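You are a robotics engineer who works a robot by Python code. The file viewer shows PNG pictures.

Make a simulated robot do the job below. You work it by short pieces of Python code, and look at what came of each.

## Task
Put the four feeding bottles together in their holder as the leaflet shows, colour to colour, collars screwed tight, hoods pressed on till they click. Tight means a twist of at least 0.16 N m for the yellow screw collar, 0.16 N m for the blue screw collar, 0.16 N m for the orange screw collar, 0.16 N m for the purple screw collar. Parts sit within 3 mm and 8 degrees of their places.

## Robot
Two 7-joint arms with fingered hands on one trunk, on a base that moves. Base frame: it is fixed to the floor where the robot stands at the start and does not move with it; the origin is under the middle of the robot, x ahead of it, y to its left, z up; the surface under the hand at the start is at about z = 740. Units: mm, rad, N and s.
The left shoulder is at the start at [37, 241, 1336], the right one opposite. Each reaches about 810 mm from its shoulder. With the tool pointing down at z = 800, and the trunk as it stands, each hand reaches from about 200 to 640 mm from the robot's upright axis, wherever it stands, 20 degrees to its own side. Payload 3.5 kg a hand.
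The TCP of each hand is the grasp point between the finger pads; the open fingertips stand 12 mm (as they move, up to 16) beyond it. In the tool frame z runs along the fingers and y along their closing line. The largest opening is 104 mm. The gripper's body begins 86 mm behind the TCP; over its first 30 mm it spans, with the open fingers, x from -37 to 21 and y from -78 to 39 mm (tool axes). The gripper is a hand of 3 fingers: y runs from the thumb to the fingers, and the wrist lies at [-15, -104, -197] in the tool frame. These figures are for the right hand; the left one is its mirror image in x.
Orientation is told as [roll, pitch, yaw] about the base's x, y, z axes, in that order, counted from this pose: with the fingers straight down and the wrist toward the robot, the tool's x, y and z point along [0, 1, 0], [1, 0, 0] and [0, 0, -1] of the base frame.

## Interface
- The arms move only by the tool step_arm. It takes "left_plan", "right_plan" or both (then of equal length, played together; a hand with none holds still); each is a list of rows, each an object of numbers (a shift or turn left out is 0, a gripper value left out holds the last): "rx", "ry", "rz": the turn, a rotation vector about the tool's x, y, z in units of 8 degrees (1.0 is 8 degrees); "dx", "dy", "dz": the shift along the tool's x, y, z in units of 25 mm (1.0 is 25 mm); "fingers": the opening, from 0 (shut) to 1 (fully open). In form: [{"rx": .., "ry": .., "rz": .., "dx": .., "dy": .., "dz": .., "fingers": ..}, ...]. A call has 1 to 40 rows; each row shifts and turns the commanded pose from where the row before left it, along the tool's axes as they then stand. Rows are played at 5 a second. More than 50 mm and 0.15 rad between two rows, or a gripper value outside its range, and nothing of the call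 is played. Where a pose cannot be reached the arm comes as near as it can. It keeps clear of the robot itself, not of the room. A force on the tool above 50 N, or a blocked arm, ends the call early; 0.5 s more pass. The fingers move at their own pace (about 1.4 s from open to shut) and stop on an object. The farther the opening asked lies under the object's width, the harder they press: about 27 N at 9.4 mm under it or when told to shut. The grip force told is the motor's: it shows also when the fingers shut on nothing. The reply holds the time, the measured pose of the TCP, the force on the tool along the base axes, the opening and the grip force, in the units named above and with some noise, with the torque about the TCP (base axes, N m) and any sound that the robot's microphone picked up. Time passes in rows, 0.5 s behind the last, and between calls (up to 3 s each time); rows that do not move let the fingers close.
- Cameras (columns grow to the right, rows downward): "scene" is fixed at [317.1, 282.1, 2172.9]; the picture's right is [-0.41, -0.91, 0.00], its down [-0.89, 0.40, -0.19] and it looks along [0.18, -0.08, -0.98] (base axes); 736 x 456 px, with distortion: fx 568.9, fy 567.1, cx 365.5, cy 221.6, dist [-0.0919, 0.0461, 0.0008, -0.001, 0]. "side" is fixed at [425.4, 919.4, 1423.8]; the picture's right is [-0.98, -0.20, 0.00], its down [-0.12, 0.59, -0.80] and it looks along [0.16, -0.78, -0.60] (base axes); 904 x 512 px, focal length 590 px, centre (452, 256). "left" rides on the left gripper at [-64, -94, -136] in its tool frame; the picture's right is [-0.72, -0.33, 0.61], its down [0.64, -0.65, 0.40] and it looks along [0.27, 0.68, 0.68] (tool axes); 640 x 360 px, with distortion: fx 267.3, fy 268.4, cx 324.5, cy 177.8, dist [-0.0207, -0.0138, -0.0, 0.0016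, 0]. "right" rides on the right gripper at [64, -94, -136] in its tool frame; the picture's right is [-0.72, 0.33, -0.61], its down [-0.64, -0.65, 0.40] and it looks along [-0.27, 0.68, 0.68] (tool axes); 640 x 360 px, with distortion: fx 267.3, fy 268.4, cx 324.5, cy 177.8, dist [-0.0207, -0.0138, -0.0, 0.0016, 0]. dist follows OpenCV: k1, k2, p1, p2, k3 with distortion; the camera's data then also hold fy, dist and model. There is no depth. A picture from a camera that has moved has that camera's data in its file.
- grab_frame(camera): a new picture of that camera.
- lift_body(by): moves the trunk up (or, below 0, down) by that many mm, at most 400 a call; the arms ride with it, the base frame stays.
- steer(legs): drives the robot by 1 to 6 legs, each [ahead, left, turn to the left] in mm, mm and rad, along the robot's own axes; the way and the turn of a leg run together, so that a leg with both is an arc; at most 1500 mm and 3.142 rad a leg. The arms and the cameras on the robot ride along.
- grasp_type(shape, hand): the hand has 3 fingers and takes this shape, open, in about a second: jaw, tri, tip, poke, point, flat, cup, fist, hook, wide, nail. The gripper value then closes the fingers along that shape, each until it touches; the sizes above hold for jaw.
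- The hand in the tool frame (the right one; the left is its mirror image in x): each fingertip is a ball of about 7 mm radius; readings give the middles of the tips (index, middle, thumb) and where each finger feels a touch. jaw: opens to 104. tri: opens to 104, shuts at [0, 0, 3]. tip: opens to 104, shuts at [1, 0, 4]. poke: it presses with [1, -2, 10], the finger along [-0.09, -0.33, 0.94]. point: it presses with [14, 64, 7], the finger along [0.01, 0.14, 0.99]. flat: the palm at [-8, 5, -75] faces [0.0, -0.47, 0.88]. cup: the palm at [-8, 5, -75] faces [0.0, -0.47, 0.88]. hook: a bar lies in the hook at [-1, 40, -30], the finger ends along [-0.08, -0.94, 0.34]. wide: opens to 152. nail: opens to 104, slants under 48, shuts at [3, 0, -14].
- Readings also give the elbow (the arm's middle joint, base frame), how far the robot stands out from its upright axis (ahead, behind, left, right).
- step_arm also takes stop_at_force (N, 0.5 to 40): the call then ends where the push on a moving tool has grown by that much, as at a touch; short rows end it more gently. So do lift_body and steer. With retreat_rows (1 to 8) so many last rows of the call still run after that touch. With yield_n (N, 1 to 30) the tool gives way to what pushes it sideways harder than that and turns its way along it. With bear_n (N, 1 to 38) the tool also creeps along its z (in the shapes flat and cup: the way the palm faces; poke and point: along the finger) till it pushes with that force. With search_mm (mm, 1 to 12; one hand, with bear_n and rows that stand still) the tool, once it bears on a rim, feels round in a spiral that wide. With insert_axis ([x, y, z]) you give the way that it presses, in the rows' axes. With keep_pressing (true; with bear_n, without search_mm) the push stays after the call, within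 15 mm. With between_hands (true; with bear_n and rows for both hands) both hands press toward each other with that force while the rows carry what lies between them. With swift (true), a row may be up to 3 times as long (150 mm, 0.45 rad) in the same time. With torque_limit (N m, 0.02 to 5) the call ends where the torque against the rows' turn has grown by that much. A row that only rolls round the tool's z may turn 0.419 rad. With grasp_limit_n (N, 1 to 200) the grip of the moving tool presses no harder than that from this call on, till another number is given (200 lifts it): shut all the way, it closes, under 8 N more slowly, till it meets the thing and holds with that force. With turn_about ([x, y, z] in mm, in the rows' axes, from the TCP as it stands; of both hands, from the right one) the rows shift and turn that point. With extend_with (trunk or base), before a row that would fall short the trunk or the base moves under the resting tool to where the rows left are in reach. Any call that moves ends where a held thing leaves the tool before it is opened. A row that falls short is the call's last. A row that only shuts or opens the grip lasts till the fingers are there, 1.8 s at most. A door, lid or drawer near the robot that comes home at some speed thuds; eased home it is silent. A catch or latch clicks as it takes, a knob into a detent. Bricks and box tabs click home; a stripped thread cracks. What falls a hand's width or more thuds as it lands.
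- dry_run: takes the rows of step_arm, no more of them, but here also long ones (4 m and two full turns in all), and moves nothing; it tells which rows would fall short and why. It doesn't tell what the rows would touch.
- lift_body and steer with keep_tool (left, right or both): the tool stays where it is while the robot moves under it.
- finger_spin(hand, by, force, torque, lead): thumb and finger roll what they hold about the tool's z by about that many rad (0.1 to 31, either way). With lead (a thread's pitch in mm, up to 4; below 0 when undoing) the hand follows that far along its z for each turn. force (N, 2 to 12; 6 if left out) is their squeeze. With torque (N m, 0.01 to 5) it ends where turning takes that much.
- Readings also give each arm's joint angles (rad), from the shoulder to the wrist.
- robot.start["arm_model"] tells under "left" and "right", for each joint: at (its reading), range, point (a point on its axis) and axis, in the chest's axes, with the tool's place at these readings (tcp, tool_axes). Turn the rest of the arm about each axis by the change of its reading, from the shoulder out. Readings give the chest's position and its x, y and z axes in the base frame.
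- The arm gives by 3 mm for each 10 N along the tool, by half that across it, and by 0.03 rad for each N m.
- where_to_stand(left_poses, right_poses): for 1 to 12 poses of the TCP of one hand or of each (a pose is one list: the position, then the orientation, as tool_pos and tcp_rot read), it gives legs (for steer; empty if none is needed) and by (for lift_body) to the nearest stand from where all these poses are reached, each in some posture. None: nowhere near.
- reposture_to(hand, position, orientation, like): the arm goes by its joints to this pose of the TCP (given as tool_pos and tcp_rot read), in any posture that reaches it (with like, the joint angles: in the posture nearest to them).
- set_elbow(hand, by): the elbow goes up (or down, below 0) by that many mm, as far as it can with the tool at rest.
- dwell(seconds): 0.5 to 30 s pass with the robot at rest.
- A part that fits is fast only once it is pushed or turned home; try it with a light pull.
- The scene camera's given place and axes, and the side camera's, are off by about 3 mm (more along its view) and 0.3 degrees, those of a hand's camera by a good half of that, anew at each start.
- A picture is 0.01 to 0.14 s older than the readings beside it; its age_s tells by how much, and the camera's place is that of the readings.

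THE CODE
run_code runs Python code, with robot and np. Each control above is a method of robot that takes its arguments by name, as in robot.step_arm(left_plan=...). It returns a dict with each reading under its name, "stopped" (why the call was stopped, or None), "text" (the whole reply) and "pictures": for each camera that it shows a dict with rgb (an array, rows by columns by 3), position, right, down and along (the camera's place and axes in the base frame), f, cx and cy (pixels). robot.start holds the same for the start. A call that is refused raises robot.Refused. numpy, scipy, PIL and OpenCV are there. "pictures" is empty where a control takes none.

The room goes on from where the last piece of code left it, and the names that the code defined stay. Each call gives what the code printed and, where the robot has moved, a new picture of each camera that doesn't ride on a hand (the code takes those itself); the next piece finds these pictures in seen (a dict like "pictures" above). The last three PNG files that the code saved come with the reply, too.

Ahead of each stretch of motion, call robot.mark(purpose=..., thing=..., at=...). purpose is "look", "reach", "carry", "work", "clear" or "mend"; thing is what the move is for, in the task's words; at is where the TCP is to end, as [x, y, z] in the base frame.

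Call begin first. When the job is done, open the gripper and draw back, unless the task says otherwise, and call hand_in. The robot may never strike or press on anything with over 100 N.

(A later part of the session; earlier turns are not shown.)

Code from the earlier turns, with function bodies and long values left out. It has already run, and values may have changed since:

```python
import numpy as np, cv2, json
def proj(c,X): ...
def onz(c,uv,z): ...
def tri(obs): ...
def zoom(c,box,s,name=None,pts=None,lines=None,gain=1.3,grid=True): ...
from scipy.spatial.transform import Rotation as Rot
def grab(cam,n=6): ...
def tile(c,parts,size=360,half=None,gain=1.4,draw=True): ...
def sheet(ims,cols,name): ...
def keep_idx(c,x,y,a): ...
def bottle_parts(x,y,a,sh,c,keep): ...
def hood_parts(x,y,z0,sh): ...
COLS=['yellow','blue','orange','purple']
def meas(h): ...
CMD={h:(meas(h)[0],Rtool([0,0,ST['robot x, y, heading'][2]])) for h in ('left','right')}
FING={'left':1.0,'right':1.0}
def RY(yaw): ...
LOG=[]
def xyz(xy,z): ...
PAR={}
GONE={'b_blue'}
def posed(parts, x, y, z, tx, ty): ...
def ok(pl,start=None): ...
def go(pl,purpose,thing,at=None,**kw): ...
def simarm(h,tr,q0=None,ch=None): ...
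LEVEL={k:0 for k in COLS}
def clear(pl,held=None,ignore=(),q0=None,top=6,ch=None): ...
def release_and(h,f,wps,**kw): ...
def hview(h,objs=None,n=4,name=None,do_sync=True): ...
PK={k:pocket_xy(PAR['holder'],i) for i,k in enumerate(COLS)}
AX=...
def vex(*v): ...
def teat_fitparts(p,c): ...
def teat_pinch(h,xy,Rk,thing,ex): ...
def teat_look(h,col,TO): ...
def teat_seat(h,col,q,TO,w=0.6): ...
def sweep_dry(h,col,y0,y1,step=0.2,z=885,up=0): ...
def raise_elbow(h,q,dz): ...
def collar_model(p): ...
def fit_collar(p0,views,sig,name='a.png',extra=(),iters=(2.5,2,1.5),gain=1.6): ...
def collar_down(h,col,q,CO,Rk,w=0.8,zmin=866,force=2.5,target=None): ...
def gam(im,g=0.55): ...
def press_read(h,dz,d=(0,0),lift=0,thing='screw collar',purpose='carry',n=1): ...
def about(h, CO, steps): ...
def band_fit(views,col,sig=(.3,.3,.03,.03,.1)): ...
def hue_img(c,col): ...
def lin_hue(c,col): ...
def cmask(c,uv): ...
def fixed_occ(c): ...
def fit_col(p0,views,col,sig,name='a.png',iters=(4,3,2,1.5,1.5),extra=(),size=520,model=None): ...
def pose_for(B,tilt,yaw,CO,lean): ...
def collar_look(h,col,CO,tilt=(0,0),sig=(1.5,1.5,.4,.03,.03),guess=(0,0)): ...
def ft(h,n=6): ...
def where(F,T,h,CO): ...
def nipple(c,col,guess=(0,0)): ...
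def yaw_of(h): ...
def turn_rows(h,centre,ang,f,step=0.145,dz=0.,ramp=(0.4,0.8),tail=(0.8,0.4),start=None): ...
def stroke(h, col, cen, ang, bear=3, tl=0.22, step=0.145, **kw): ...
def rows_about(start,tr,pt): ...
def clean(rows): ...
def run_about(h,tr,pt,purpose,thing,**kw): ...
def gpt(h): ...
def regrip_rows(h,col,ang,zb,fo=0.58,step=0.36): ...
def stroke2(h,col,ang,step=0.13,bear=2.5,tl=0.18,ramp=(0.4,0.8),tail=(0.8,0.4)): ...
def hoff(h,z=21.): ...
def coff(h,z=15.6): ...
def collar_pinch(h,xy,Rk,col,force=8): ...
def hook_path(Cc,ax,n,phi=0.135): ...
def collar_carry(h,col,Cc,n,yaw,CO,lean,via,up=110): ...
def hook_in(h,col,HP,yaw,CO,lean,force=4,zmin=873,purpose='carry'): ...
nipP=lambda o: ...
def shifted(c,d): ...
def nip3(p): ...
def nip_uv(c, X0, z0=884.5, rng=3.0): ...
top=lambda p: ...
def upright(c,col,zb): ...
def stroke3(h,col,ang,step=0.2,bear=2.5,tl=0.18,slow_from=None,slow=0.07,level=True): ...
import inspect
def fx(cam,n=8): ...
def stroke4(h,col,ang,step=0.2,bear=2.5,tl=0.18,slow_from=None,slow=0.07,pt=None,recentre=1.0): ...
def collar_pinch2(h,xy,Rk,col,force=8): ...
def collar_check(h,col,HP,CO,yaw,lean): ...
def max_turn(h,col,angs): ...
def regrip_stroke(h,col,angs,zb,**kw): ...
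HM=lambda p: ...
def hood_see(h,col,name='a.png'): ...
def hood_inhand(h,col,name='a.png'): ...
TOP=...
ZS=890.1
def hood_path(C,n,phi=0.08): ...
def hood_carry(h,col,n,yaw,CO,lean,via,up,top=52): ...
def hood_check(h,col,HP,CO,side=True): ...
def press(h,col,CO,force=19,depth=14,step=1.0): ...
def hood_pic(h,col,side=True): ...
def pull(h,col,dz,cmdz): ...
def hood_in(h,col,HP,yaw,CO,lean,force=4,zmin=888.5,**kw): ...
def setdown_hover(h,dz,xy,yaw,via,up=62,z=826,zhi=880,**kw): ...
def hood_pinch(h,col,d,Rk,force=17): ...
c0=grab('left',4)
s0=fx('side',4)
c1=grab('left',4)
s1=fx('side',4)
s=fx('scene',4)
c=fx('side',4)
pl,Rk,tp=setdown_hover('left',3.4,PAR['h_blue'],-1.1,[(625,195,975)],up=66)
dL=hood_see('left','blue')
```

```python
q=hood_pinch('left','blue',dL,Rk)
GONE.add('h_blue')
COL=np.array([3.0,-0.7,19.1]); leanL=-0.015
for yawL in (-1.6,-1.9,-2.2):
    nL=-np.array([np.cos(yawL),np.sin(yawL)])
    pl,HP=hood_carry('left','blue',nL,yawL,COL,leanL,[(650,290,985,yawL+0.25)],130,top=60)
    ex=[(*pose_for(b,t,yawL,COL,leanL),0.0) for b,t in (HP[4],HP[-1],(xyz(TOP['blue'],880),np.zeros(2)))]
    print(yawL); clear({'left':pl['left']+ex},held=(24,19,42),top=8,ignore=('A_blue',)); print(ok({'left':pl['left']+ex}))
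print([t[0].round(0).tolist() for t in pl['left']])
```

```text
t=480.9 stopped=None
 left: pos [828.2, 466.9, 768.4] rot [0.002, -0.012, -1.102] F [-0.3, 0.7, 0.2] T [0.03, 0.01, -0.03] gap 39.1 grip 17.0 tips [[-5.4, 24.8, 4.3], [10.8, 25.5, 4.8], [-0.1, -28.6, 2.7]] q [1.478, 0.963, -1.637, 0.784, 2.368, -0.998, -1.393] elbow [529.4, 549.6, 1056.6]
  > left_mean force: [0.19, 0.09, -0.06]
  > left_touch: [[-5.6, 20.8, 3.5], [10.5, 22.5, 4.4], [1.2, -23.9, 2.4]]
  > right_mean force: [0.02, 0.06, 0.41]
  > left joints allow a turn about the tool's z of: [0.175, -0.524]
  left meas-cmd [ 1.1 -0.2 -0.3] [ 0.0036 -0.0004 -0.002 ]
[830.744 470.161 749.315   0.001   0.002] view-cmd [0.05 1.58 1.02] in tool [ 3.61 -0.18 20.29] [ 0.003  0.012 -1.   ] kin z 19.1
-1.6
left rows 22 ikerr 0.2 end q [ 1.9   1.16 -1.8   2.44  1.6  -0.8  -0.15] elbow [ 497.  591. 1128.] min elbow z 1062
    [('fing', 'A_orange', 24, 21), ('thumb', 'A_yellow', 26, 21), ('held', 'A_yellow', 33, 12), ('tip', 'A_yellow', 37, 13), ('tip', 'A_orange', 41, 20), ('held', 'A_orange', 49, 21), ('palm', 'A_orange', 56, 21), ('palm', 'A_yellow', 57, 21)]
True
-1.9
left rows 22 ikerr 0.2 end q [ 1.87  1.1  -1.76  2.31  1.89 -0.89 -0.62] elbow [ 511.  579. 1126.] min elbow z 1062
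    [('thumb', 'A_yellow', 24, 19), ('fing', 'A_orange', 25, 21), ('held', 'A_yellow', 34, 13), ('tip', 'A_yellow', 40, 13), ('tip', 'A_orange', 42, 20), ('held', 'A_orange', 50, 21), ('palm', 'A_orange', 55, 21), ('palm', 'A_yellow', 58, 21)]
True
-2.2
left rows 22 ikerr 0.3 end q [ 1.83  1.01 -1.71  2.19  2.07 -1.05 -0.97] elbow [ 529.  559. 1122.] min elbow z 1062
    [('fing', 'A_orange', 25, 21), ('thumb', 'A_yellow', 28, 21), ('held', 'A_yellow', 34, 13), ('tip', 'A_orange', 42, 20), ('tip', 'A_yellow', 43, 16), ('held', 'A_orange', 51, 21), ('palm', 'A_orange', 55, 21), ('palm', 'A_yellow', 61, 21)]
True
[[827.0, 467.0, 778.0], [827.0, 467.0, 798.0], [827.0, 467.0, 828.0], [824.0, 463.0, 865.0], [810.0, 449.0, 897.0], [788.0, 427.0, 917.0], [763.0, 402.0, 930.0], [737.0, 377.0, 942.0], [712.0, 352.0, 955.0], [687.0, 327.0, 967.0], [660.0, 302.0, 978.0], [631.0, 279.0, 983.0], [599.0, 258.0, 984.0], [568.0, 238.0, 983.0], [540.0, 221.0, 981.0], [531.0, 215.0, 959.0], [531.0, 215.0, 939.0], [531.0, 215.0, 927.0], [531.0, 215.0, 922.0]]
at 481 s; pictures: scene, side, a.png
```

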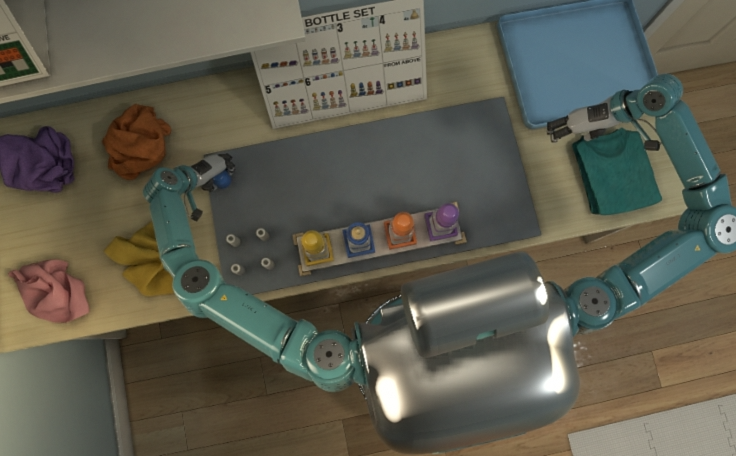

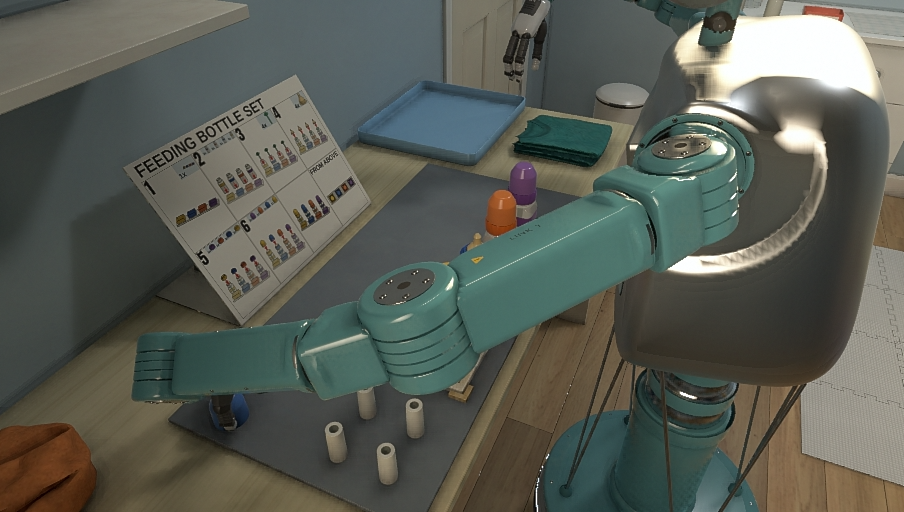

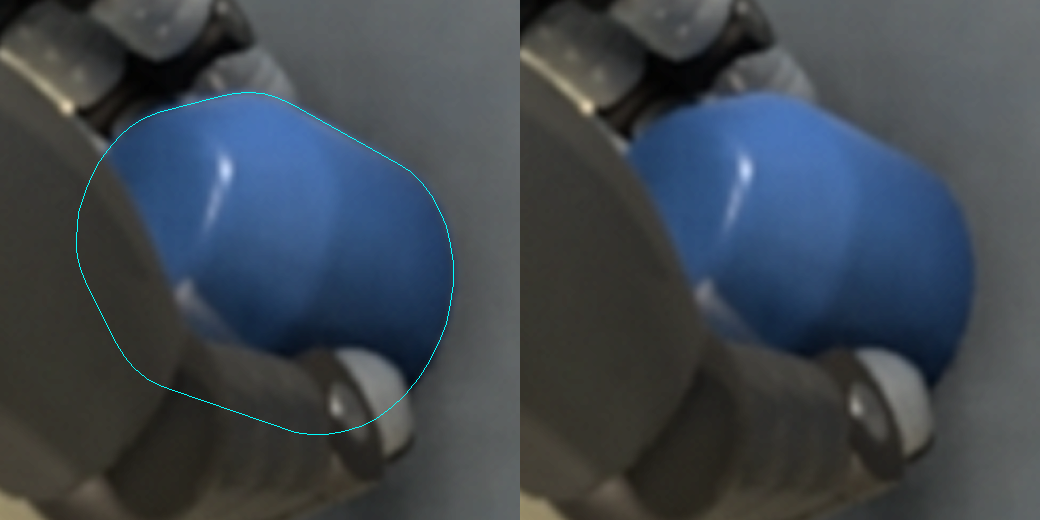

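```python
COL=np.array([3.2,-0.8,19.3]); leanL=-0.013; yawL=-1.9; nL=-np.array([np.cos(yawL),np.sin(yawL)])
pl,HP=hood_carry('left','blue',nL,yawL,COL,leanL,[(650,290,985,yawL+0.25)],130,top=60)
r=go(pl,'carry','blue hood')
cr,c,pv,Rv=hood_check('left','blue',HP,COL,side=False)
```

```text
t=485.0 stopped=None
 left: pos [529.2, 215.7, 923.6] rot [-0.004, -0.094, -1.904] F [0.1, -0.7, -0.1] T [0.01, -0.03, 0.03] gap 38.1 grip 17.2 tips [[-6.4, 24.9, 4.8], [10.7, 25.3, 4.2], [-1.2, -28.6, 2.8]] q [1.962, 1.161, -1.782, 2.302, 2.07, -0.888, -0.74] elbow [499.1, 588.2, 1132.4]
  > left_touch: [[-6.1, 19.3, 4.0], [10.4, 21.0, 4.3], [0.0, -23.5, 3.4]]
  > left joints allow a turn about the tool's z of: [3.142, -0.524]
  left meas-cmd [-0.5  0.6  1.7] [ 0.0004  0.0041 -0.0044]
kin: meas-plan [-0.63  0.64  1.68]
left131 302 mad 0.3 [-0.   -0.27  0.3 ] [ 0.1  0.1 -0.1]
view: tool-based minus plan [-0.22  0.64  1.59]
at 485 s; pictures: scene, side, a.png
```

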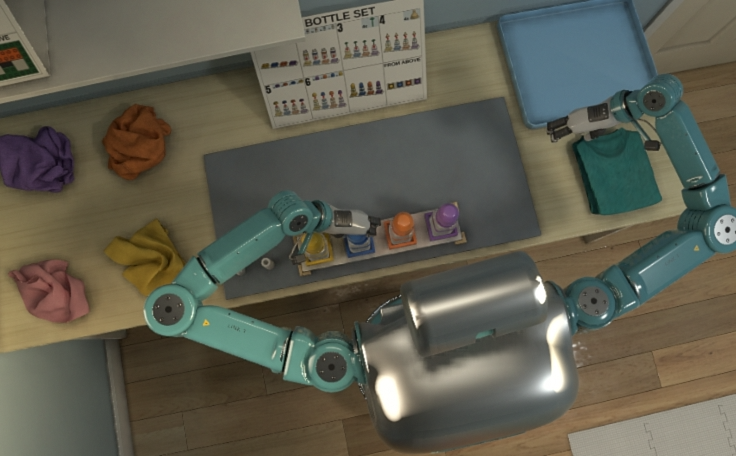

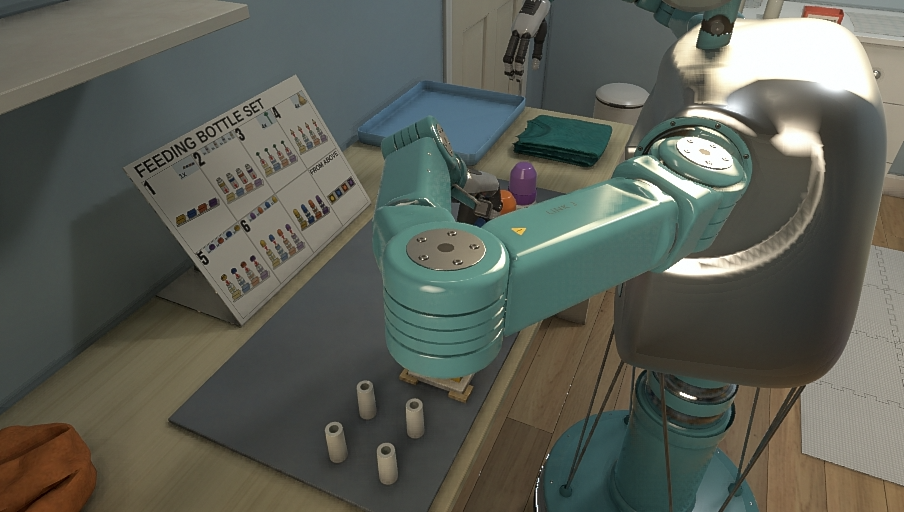

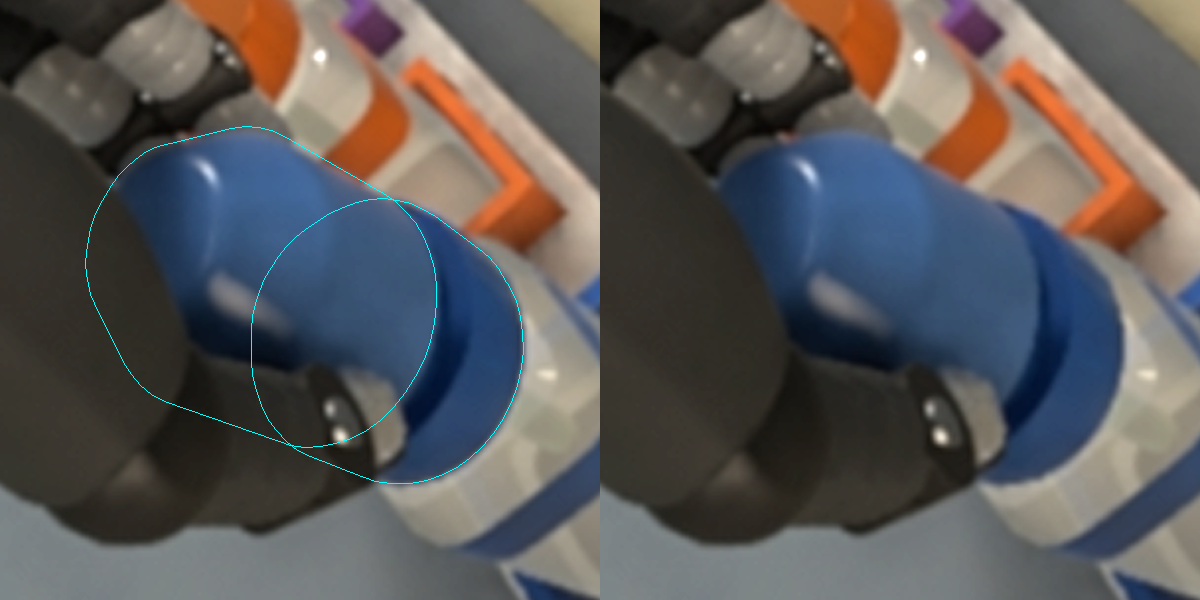

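```python
p1,R1=pose_for(*HP[0],yawL,COL,leanL); CMD['left']=(p1+[-0.3,0.8,1.2],Rot.from_rotvec([0.0,0.002,-0.002]).as_matrix()@R1)
r=hood_in('left','blue',HP,yawL,COL,leanL,grasp_limit_n=17)
p,R=meas('left'); Bz=(p+R@COL)[2]
if r['stopped'] and 890.5<Bz<894.2:
    z0=CMD['left'][0][2]; pl0=CMD['left'][0].copy()
    r=press('left','blue',COL,depth=13)
hood_pic('left','blue',False)
```

```text
t=487.7 stopped=stopped in row 11 (left hand): the force on the tool changed by as much as was asked; the commanded pose now lies on the row's line, as far along as the tool got
 left: pos [529.4, 211.1, 911.1] rot [0.001, -0.013, -1.901] F [-0.3, 0.1, 1.9] T [0.03, -0.03, 0.0] gap 37.8 grip 16.9 tips [[-6.4, 24.9, 4.8], [10.7, 26.7, 4.5], [-0.2, -29.3, 2.4]] q [1.976, 1.1, -1.805, 2.32, 1.953, -0.895, -0.618] elbow [508.6, 580.5, 1135.7]
  > left_touch: [[-5.1, 20.3, 4.1], [9.0, 21.6, 3.7], [1.0, -24.2, 3.2]]
  > left joints allow a turn about the tool's z of: [3.142, -0.349]
  > stopped in row 11 (left hand): the force on the tool changed by as much as was asked; the commanded pose now lies on the row's line, as far along as the tool got
  left meas-cmd [ 0.7 -0.8  3.2] [-0.0003 -0.0009 -0.001 ]
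  CMD reset
B [  0.8  -0.8 891.8]
t=491.1 stopped=stopped in row 13 (left hand): the force on the tool changed by as much as was asked; the commanded pose now lies on the row's line, as far along as the tool got
 left: pos [530.2, 211.6, 907.9] rot [0.003, -0.013, -1.9] F [-0.7, -0.4, 4.1] T [-0.08, -0.02, 0.03] gap 37.8 grip 17.1 tips [[-6.4, 24.9, 4.8], [11.0, 25.4, 4.3], [-0.6, -29.0, 2.2]] q [1.96, 1.1, -1.801, 2.318, 1.944, -0.894, -0.62] elbow [512.8, 577.8, 1133.0]
  > left_touch: [[-5.9, 19.4, 3.9], [9.0, 21.0, 3.5], [-0.1, -23.7, 2.5]]
  > left joints allow a turn about the tool's z of: [3.142, -0.349]
  > heard: snap
  > stopped in row 13 (left hand): the force on the tool changed by as much as was asked; the commanded pose now lies on the row's line, as far along as the tool got
  left meas-cmd [0.8 0.5 9.8] [-0.0006 -0.0019  0.001 ]
  CMD reset
B [  1.6  -0.3 888.6]
['heard: snap']
left132 327 mad 0.27 [-0.07  0.18  0.79] [-0.7  0.1  0.3]
at 491 s; pictures: scene, side, a.png
```

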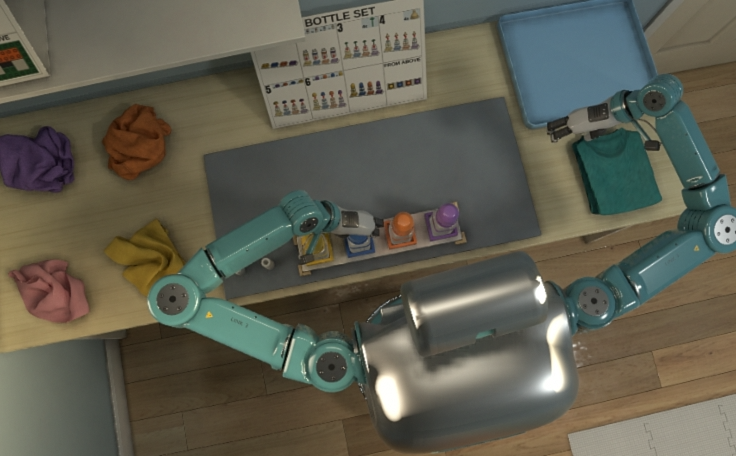

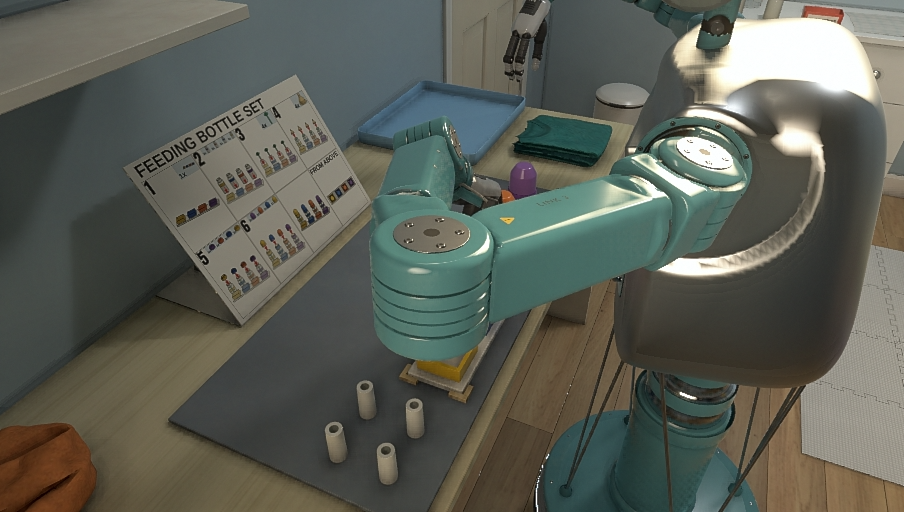

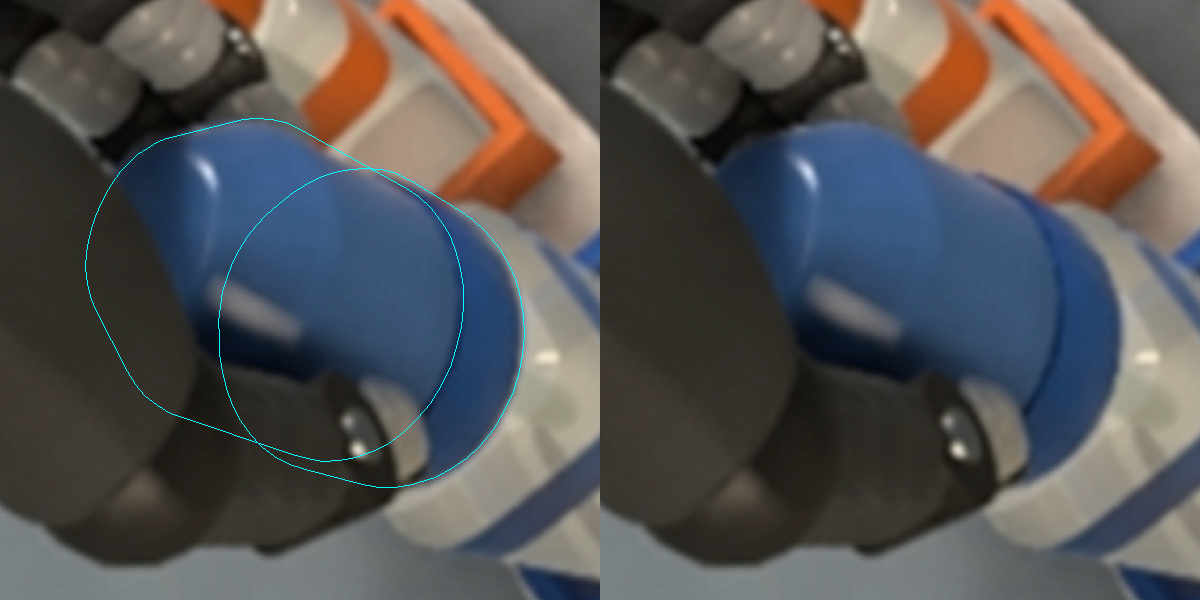

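```python
c0=grab('left',6); zrest=meas('left')[0][2]
r=pull('left','blue',5.8,CMD['left'][0][2]-1.2)
c1=grab('left',6)
sheet([zoom(c_,(300,190,480,340),3.4,gain=1.7) for c_ in (c0,c1)],2,'a.png'); print('rose',meas('left')[0][2]-zrest)
```

```text
t=492.2 stopped=None
 left: pos [529.4, 211.2, 912.4] rot [0.001, -0.013, -1.901] F [-0.5, 0.0, -0.9] T [-0.04, 0.0, 0.03] gap 37.7 grip 17.2 tips [[-6.4, 24.9, 4.8], [11.1, 25.5, 4.3], [-0.6, -29.0, 2.2]] q [1.965, 1.1, -1.792, 2.321, 1.951, -0.901, -0.614] elbow [511.2, 578.1, 1137.0]
  > left_touch: [[-6.6, 20.3, 4.7], [8.8, 20.8, 4.5], [0.4, -23.8, 3.3]]
  > left joints allow a turn about the tool's z of: [3.142, -0.349]
  left meas-cmd [-0.8 -0.4 -0.1] [ 0.0006  0.0019 -0.001 ]
rose 4.5
at 492 s; pictures: scene, side, a.png
```

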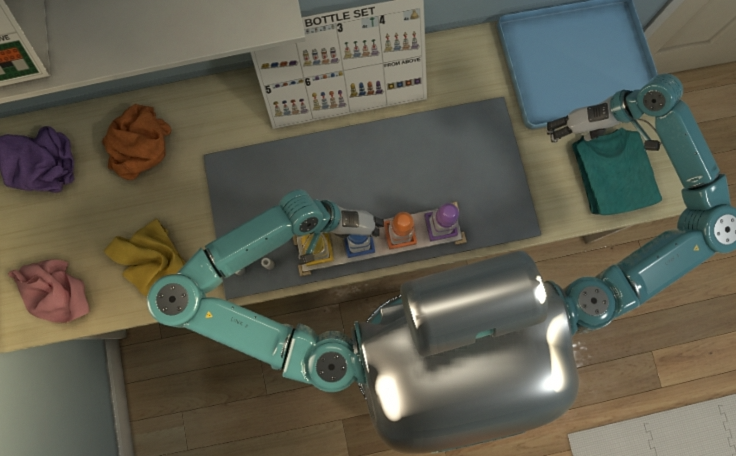

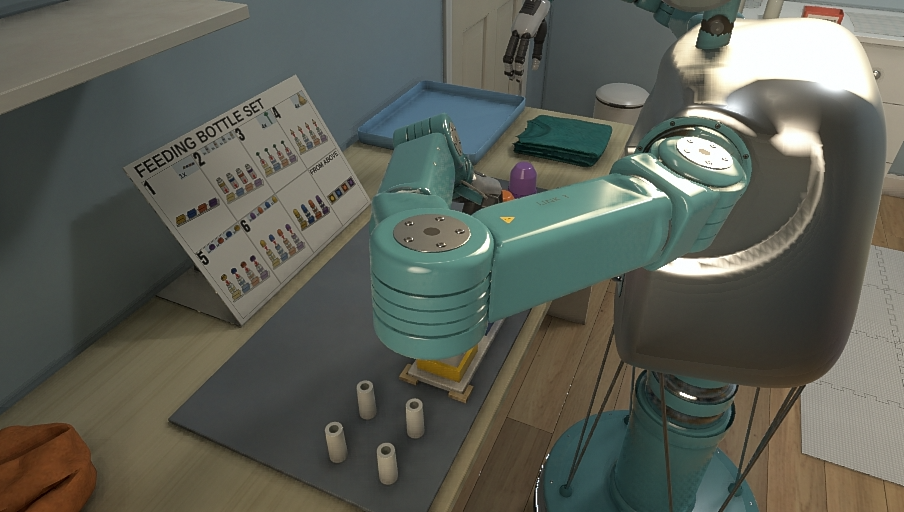

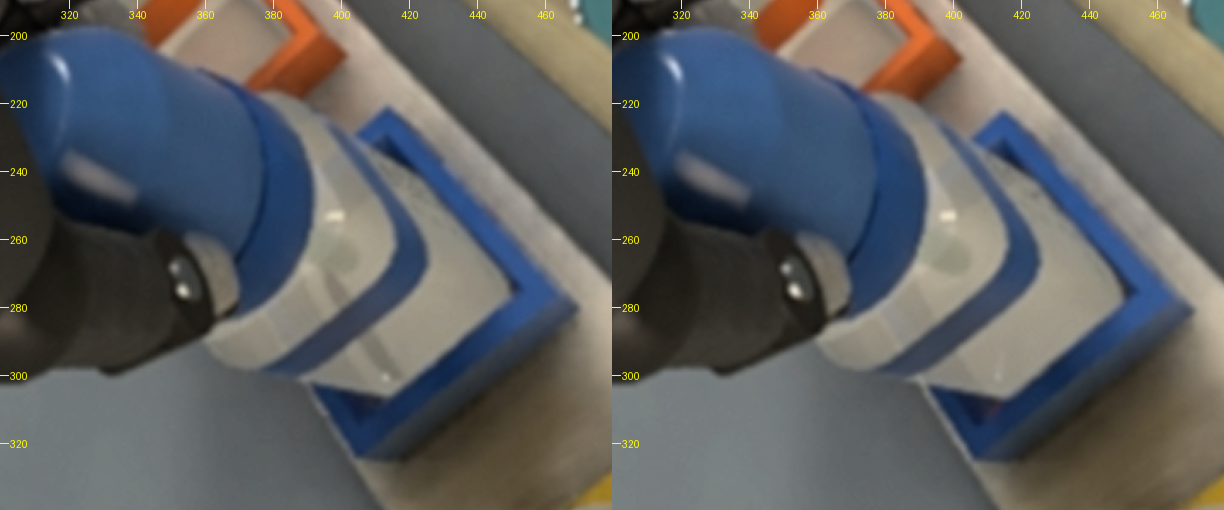

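```python
LEVEL['blue']=5
c=fx('side',2)
def retreat(h,dz,end,yaw):
    p_,R_=CMD[h]; dn=p_-[0,0,dz]; save=dict(CMD); f=FING[h]; CMD[h]=(dn,R_)
    pl=release_and(h,0.58,[(dn+[0,0,75],None,0.58),(np.array(end,float),RY(yaw),0.8)],blend=[40],acc=10,vend=4)
    CMD.update(save); FING[h]=f
    pl[h]=[(p_-[0,0,dz*0.65],R_,0.0),(dn,R_,0.0)]+pl[h]; return pl
for end,yw in (((680,200,1020),-1.9),((700,240,1040),-1.9),((690,160,1010),-1.9),((690,260,1040),-2.2),((680,300,1060),-1.9)):
    pl=retreat('left',4.6,end,yw); qe,pts,err=simarm('left',pl['left'])[-1]
    wr=pl['left'][-1][0]+pl['left'][-1][1]@np.array([15,-104,-197])
    print(end,yw,ok(pl),'elbow',pts[3].round(0),'px sh/el/wr/tcp',proj(c,np.array([pts[1],pts[3],wr,pl['left'][-1][0]])).round(0).tolist())
```

```text
(680, 200, 1020) -1.9 True elbow [ 555.  510. 1174.] px sh/el/wr/tcp [[683.0, 193.0], [397.0, 186.0], [299.0, 41.0], [378.0, 163.0]]
(700, 240, 1040) -1.9 True elbow [ 548.  520. 1178.] px sh/el/wr/tcp [[683.0, 193.0], [402.0, 189.0], [263.0, 32.0], [354.0, 162.0]]
(690, 160, 1010) -1.9 True elbow [ 572.  476. 1173.] px sh/el/wr/tcp [[683.0, 193.0], [389.0, 166.0], [306.0, 39.0], [380.0, 156.0]]
(690, 260, 1040) -2.2 True elbow [ 554.  511. 1176.] px sh/el/wr/tcp [[683.0, 193.0], [398.0, 185.0], [249.0, 32.0], [356.0, 170.0]]
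(680, 300, 1060) -1.9 True elbow [ 518.  560. 1177.] px sh/el/wr/tcp [[683.0, 193.0], [426.0, 221.0], [250.0, 30.0], [352.0, 172.0]]
at 492 s; pictures: scene, side
```

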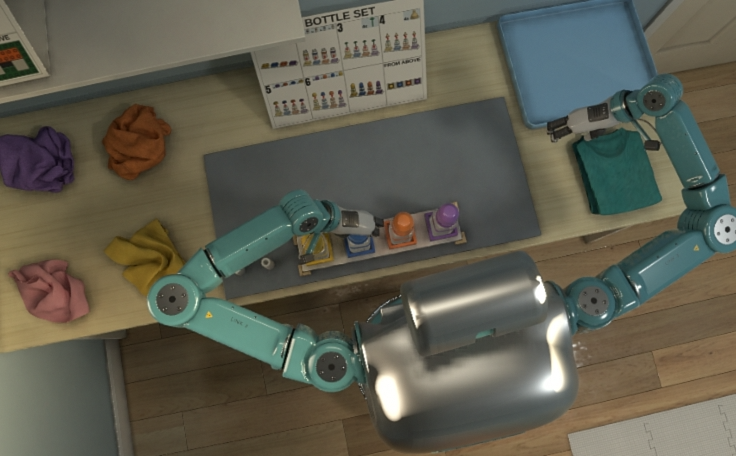

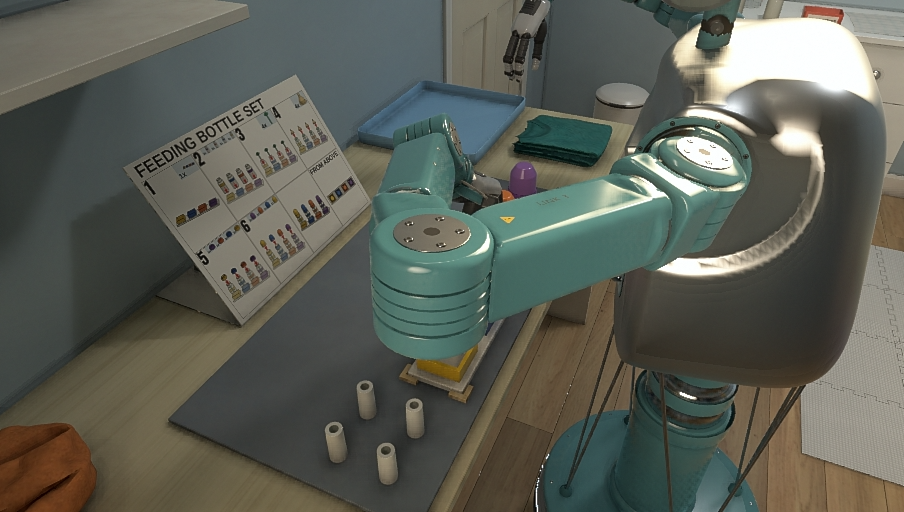

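```python
s=fx('scene',2)
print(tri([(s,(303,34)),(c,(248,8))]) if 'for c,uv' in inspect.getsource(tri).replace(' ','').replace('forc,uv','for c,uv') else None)
for z in (1200,1300,1400,1500): print(z,onz(s,(303,34),z).round(0),onz(s,(50,84),z).round(0),proj(c,np.array([onz(s,(303,34),z)])).round(0))
```

```text
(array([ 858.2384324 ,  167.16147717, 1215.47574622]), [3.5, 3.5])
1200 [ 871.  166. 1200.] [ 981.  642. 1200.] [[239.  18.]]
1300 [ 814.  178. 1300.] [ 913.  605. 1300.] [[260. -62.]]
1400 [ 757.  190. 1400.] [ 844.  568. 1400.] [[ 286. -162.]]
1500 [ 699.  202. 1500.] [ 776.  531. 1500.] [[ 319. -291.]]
at 492 s; pictures: none, as the robot has not moved
```

```python
pl=retreat('left',4.8,(665,230,1020),-1.75); clear(pl,ignore=('A_blue',))
r=go(pl,'clear','blue hood')
c=fx('side',10); s=fx('scene',12)
cl,nml=hview('left',n=8,objs=vex(),do_sync=False); crr=grab('right',8)
zoom(cl,(0,0,640,360),2,'a.png',grid=False,gain=1.5); zoom(crr,(0,0,640,360),2,'b.png',grid=False,gain=1.3)
sheet([zoom(c,(380,150,580,410),3,grid=False,gain=1.3),zoom(s,(280,120,480,380),3,grid=False,gain=1.3)],2,'c.png')
```

```text
left rows 13 ikerr 0.2 end q [ 2.11  0.97 -1.66  1.75  2.23 -1.24 -0.78] elbow [ 529.  548. 1172.] min elbow z 1133
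    [('fing', 'A_orange', 16, 2), ('thumb', 'A_yellow', 21, 2), ('tip', 'A_orange', 33, 2), ('tip', 'A_yellow', 34, 5), ('palm', 'A_orange', 60, 1), ('palm', 'A_yellow', 65, 1)]
t=496.2 stopped=None
 left: pos [664.9, 229.8, 1018.4] rot [-0.002, -0.003, -1.752] F [0.5, 0.7, -0.3] T [-0.04, -0.04, 0.02] gap 82.7 grip 0.0 tips [[-5.2, 48.2, 4.4], [10.7, 49.1, 4.6], [-0.9, -49.5, 3.1]] q [2.101, 0.969, -1.653, 1.756, 2.227, -1.237, -0.782] elbow [529.4, 549.2, 1170.0]
  > left joints allow a turn about the tool's z of: [2.269, -3.84]
  left meas-cmd [-0.1 -0.2 -1.6] [-0.0026  0.0025 -0.002 ]
left133 374 mad 0.23 [0.3  0.15 1.04] [-1.  -1.  -0.5]
at 496 s; pictures: scene, side, a.png, b.png, c.png
```

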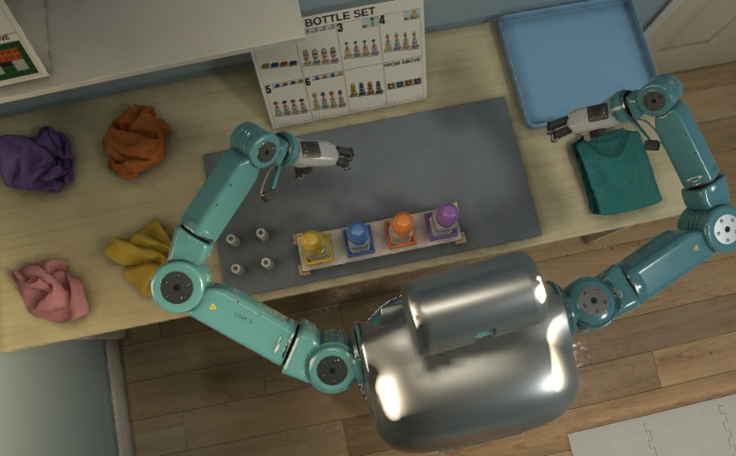

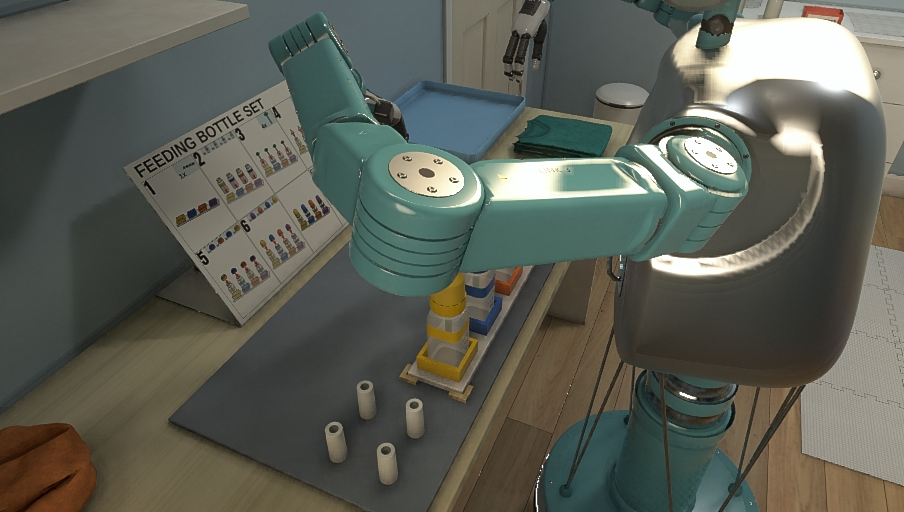

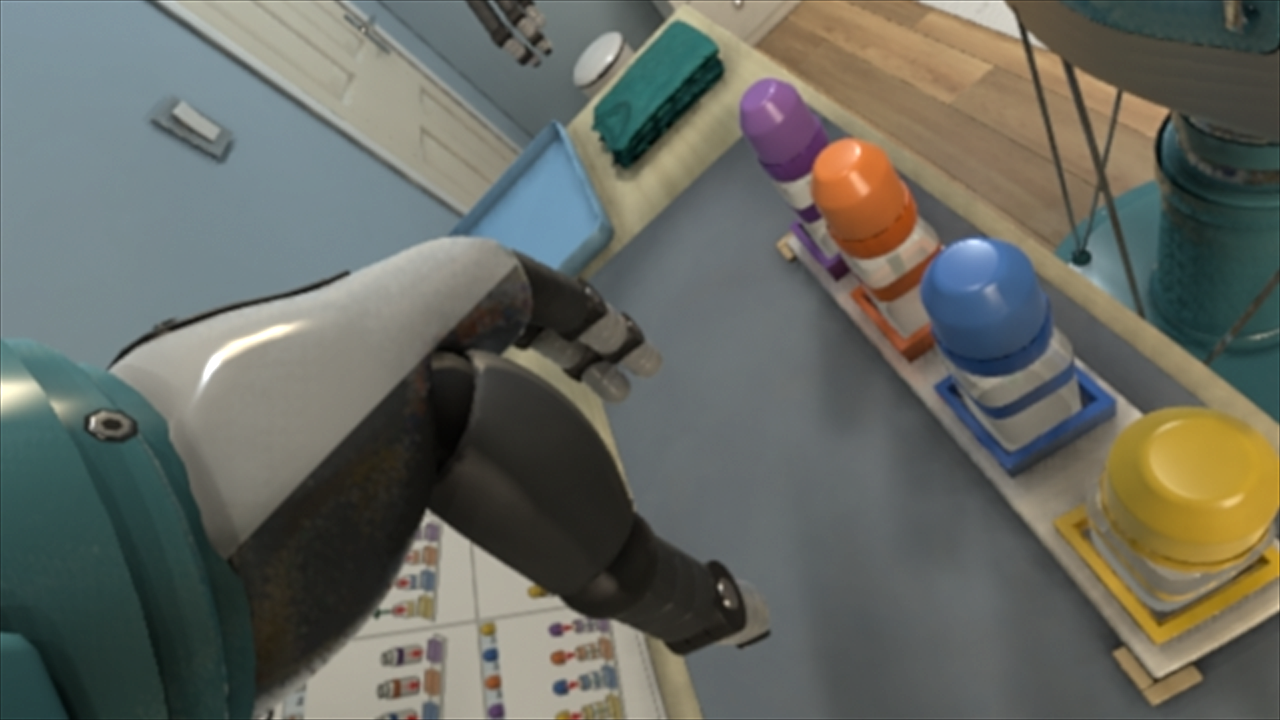

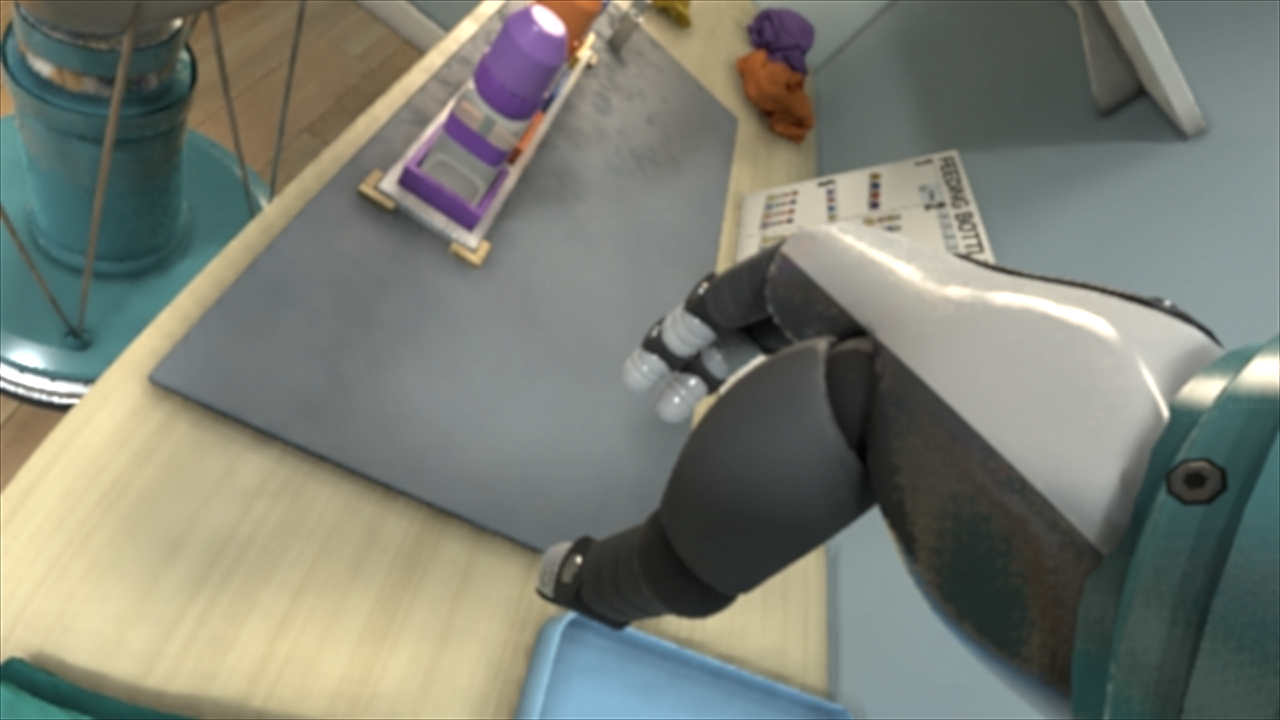

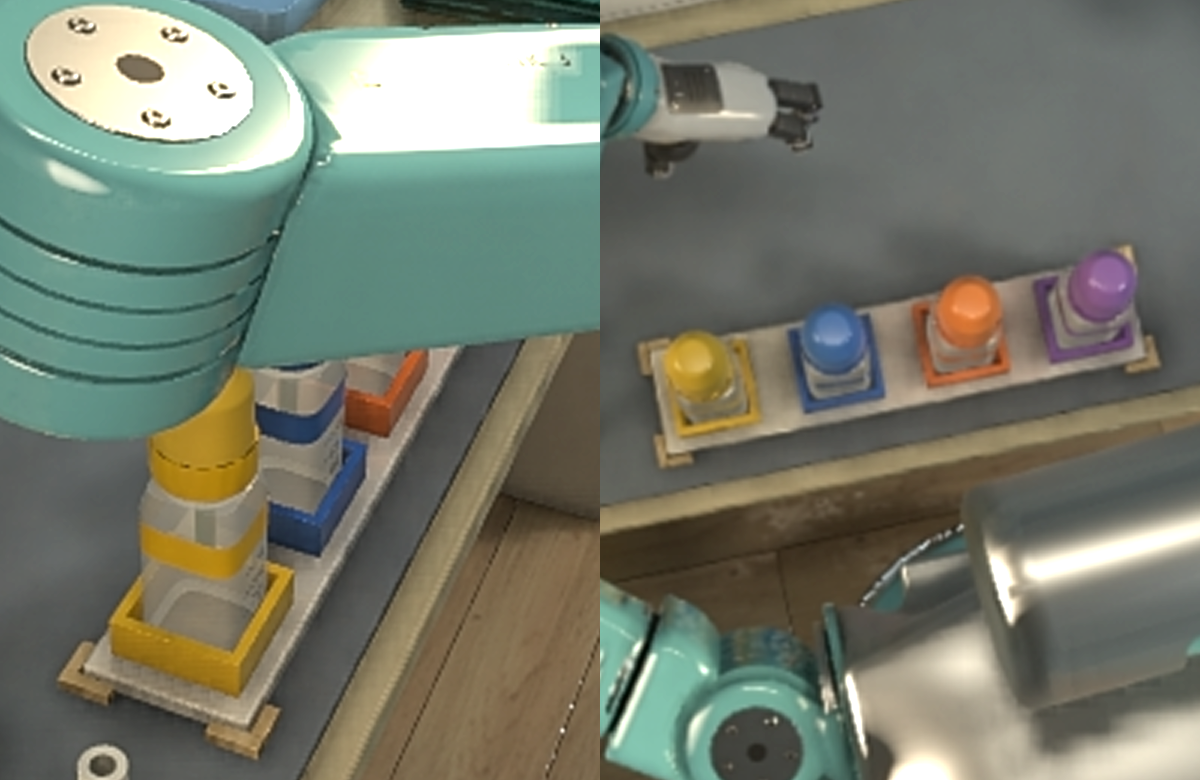

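```python
ims=[]
for col in COLS:
    out=[]
    for vs,nm_ in (([s],'scene'),([cl],'left')):
        q=fit_col([*AX[col],ZS,0,0],vs,col,(2.5,2.5,.3,.002,.002),name=None,model=lambda p:posed(hood_parts(p[0],p[1],p[2],PAR['hsh']),*p[:5]))
        out.append((nm_,(q[:2]-PK[col]).round(1).tolist()))
    print(col,'AX-PK',(AX[col]-PK[col]).round(1),out)
for v in (s,cl):
    for col in COLS:
        x,y,a=PAR['B_'+col]; sh=PAR['bsh'].copy(); sh[[2,3,4,6]]+=761.2
        P=HM([*PK[col],ZS,0,0])+collar_model([*PK[col],870.2,0,0])[:1]+bottle_parts(*PK[col],a,sh,v,keep_idx(v,*PK[col],a))[1:3]
        ims.append(tile(v,P,size=400))
sheet(ims,4,'a.png')
for col in ('yellow','blue'):
    c['occ']=fixed_occ(c)
    try:
        q,m=band_fit([c],col); print(col,(q[:2]-PK[col]).round(1),q[2:4].round(3),'twist deg',np.degrees(q[4]-PAR['B_'+col][2]).round(1))
    except Exception as e: print(e)
```

```text
yellow AX-PK [0.2 0.7] [('scene', [-3.6, 0.1]), ('left', [-0.2, -0.1])]
blue AX-PK [-0.1  0.3] [('scene', [-2.9, 1.4]), ('left', [-0.3, -0.5])]
orange AX-PK [1.2 0.5] [('scene', [-2.9, 2.6]), ('left', [-0.0, 0.8])]
purple AX-PK [-0.3  0.9] [('scene', [-2.1, 2.9]), ('left', [-0.6, -0.2])]
yellow [0.3 0.6] [-0.004 -0.01 ] twist deg -1.0
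blue [-0.   0.3] [ 0.005 -0.003] twist deg -3.3
at 496 s; pictures: a.png
```

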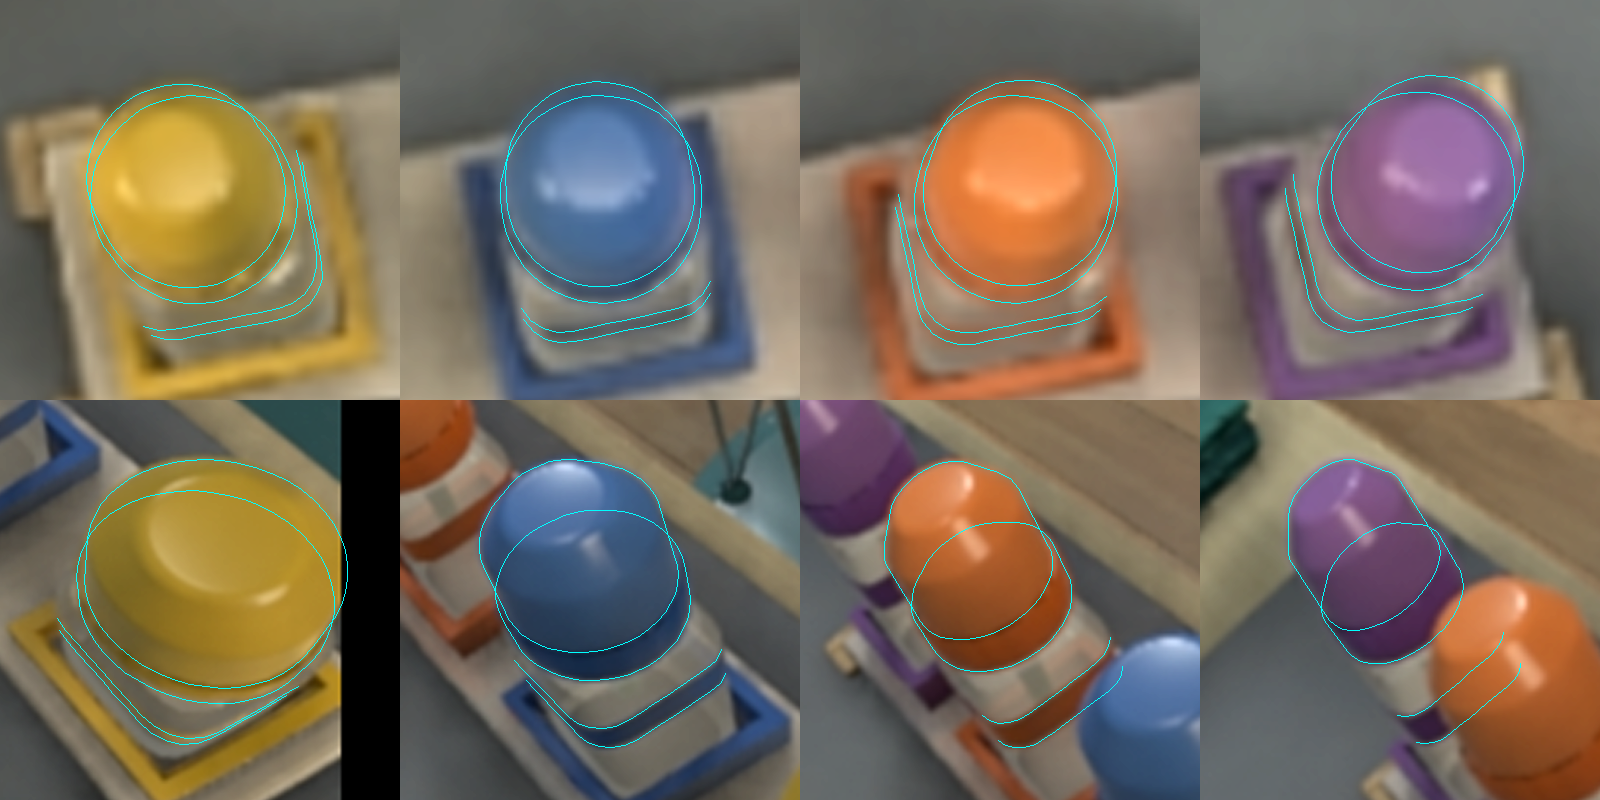

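```python
def both(p):
    X=np.vstack([hood_parts(p[0],p[1],ZS,PAR['hsh'])[0][1],collar_model([p[0],p[1],870.2,0,0])[0][1]]); return [('hull',X)]
for col in COLS:
    q=fit_col([*PK[col],ZS,0,0],[s],col,(2.5,2.5,.1,.002,.002),name=None,model=both)
    x,y,a=PAR['B_'+col]
    try:
        qb,m=band_fit([cl],col,sig=(1.,1.,.01,.01,.1)); t=(qb[:2]-PK[col]).round(1).tolist(),'tilt deg',np.degrees(qb[2:4]).round(1).tolist(),'twist deg',float(np.degrees(qb[4]-a).round(1))
    except Exception as e: t=str(e)
    print(col,'scene top - pocket',(q[:2]-PK[col]).round(1),'left cam band',t,'set yaw deg',np.degrees(a).round(1))
d=PK['yellow']-PK['purple']; print('holder axis deg',np.degrees(np.arctan2(d[1],d[0])).round(1))
print([ (L['clock'],[l for l in L['text'].split('\n') if 'heard' in l]) for L in LOG if 'heard' in L.get('text','')])
```

```text
yellow scene top - pocket [0.2 0.2] left cam band ([-1.3, -0.2], 'tilt deg', [1.9, 0.5], 'twist deg', 0.4) set yaw deg -12.9
blue scene top - pocket [ 0.9 -0.6] left cam band ([0.0, -0.4], 'tilt deg', [-0.0, 0.2], 'twist deg', -2.4) set yaw deg -12.1
orange scene top - pocket [0.6 0.3] left cam band ([0.2, -0.3], 'tilt deg', [-0.3, -0.0], 'twist deg', -0.6) set yaw deg -12.7
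purple scene top - pocket [-1.2  0.8] left cam band ([-0.3, -0.0], 'tilt deg', [0.1, -0.5], 'twist deg', 0.8) set yaw deg -12.9
holder axis deg 77.3
[(77.9, ['heard: thud']), (435.1, ['heard: snap']), (449.4, ['heard: snap']), (471.2, ['heard: snap']), (491.1, ['heard: snap'])]
at 496 s; pictures: none, as the robot has not moved
```

Request:
hand_in()

```text
Handed in.
```

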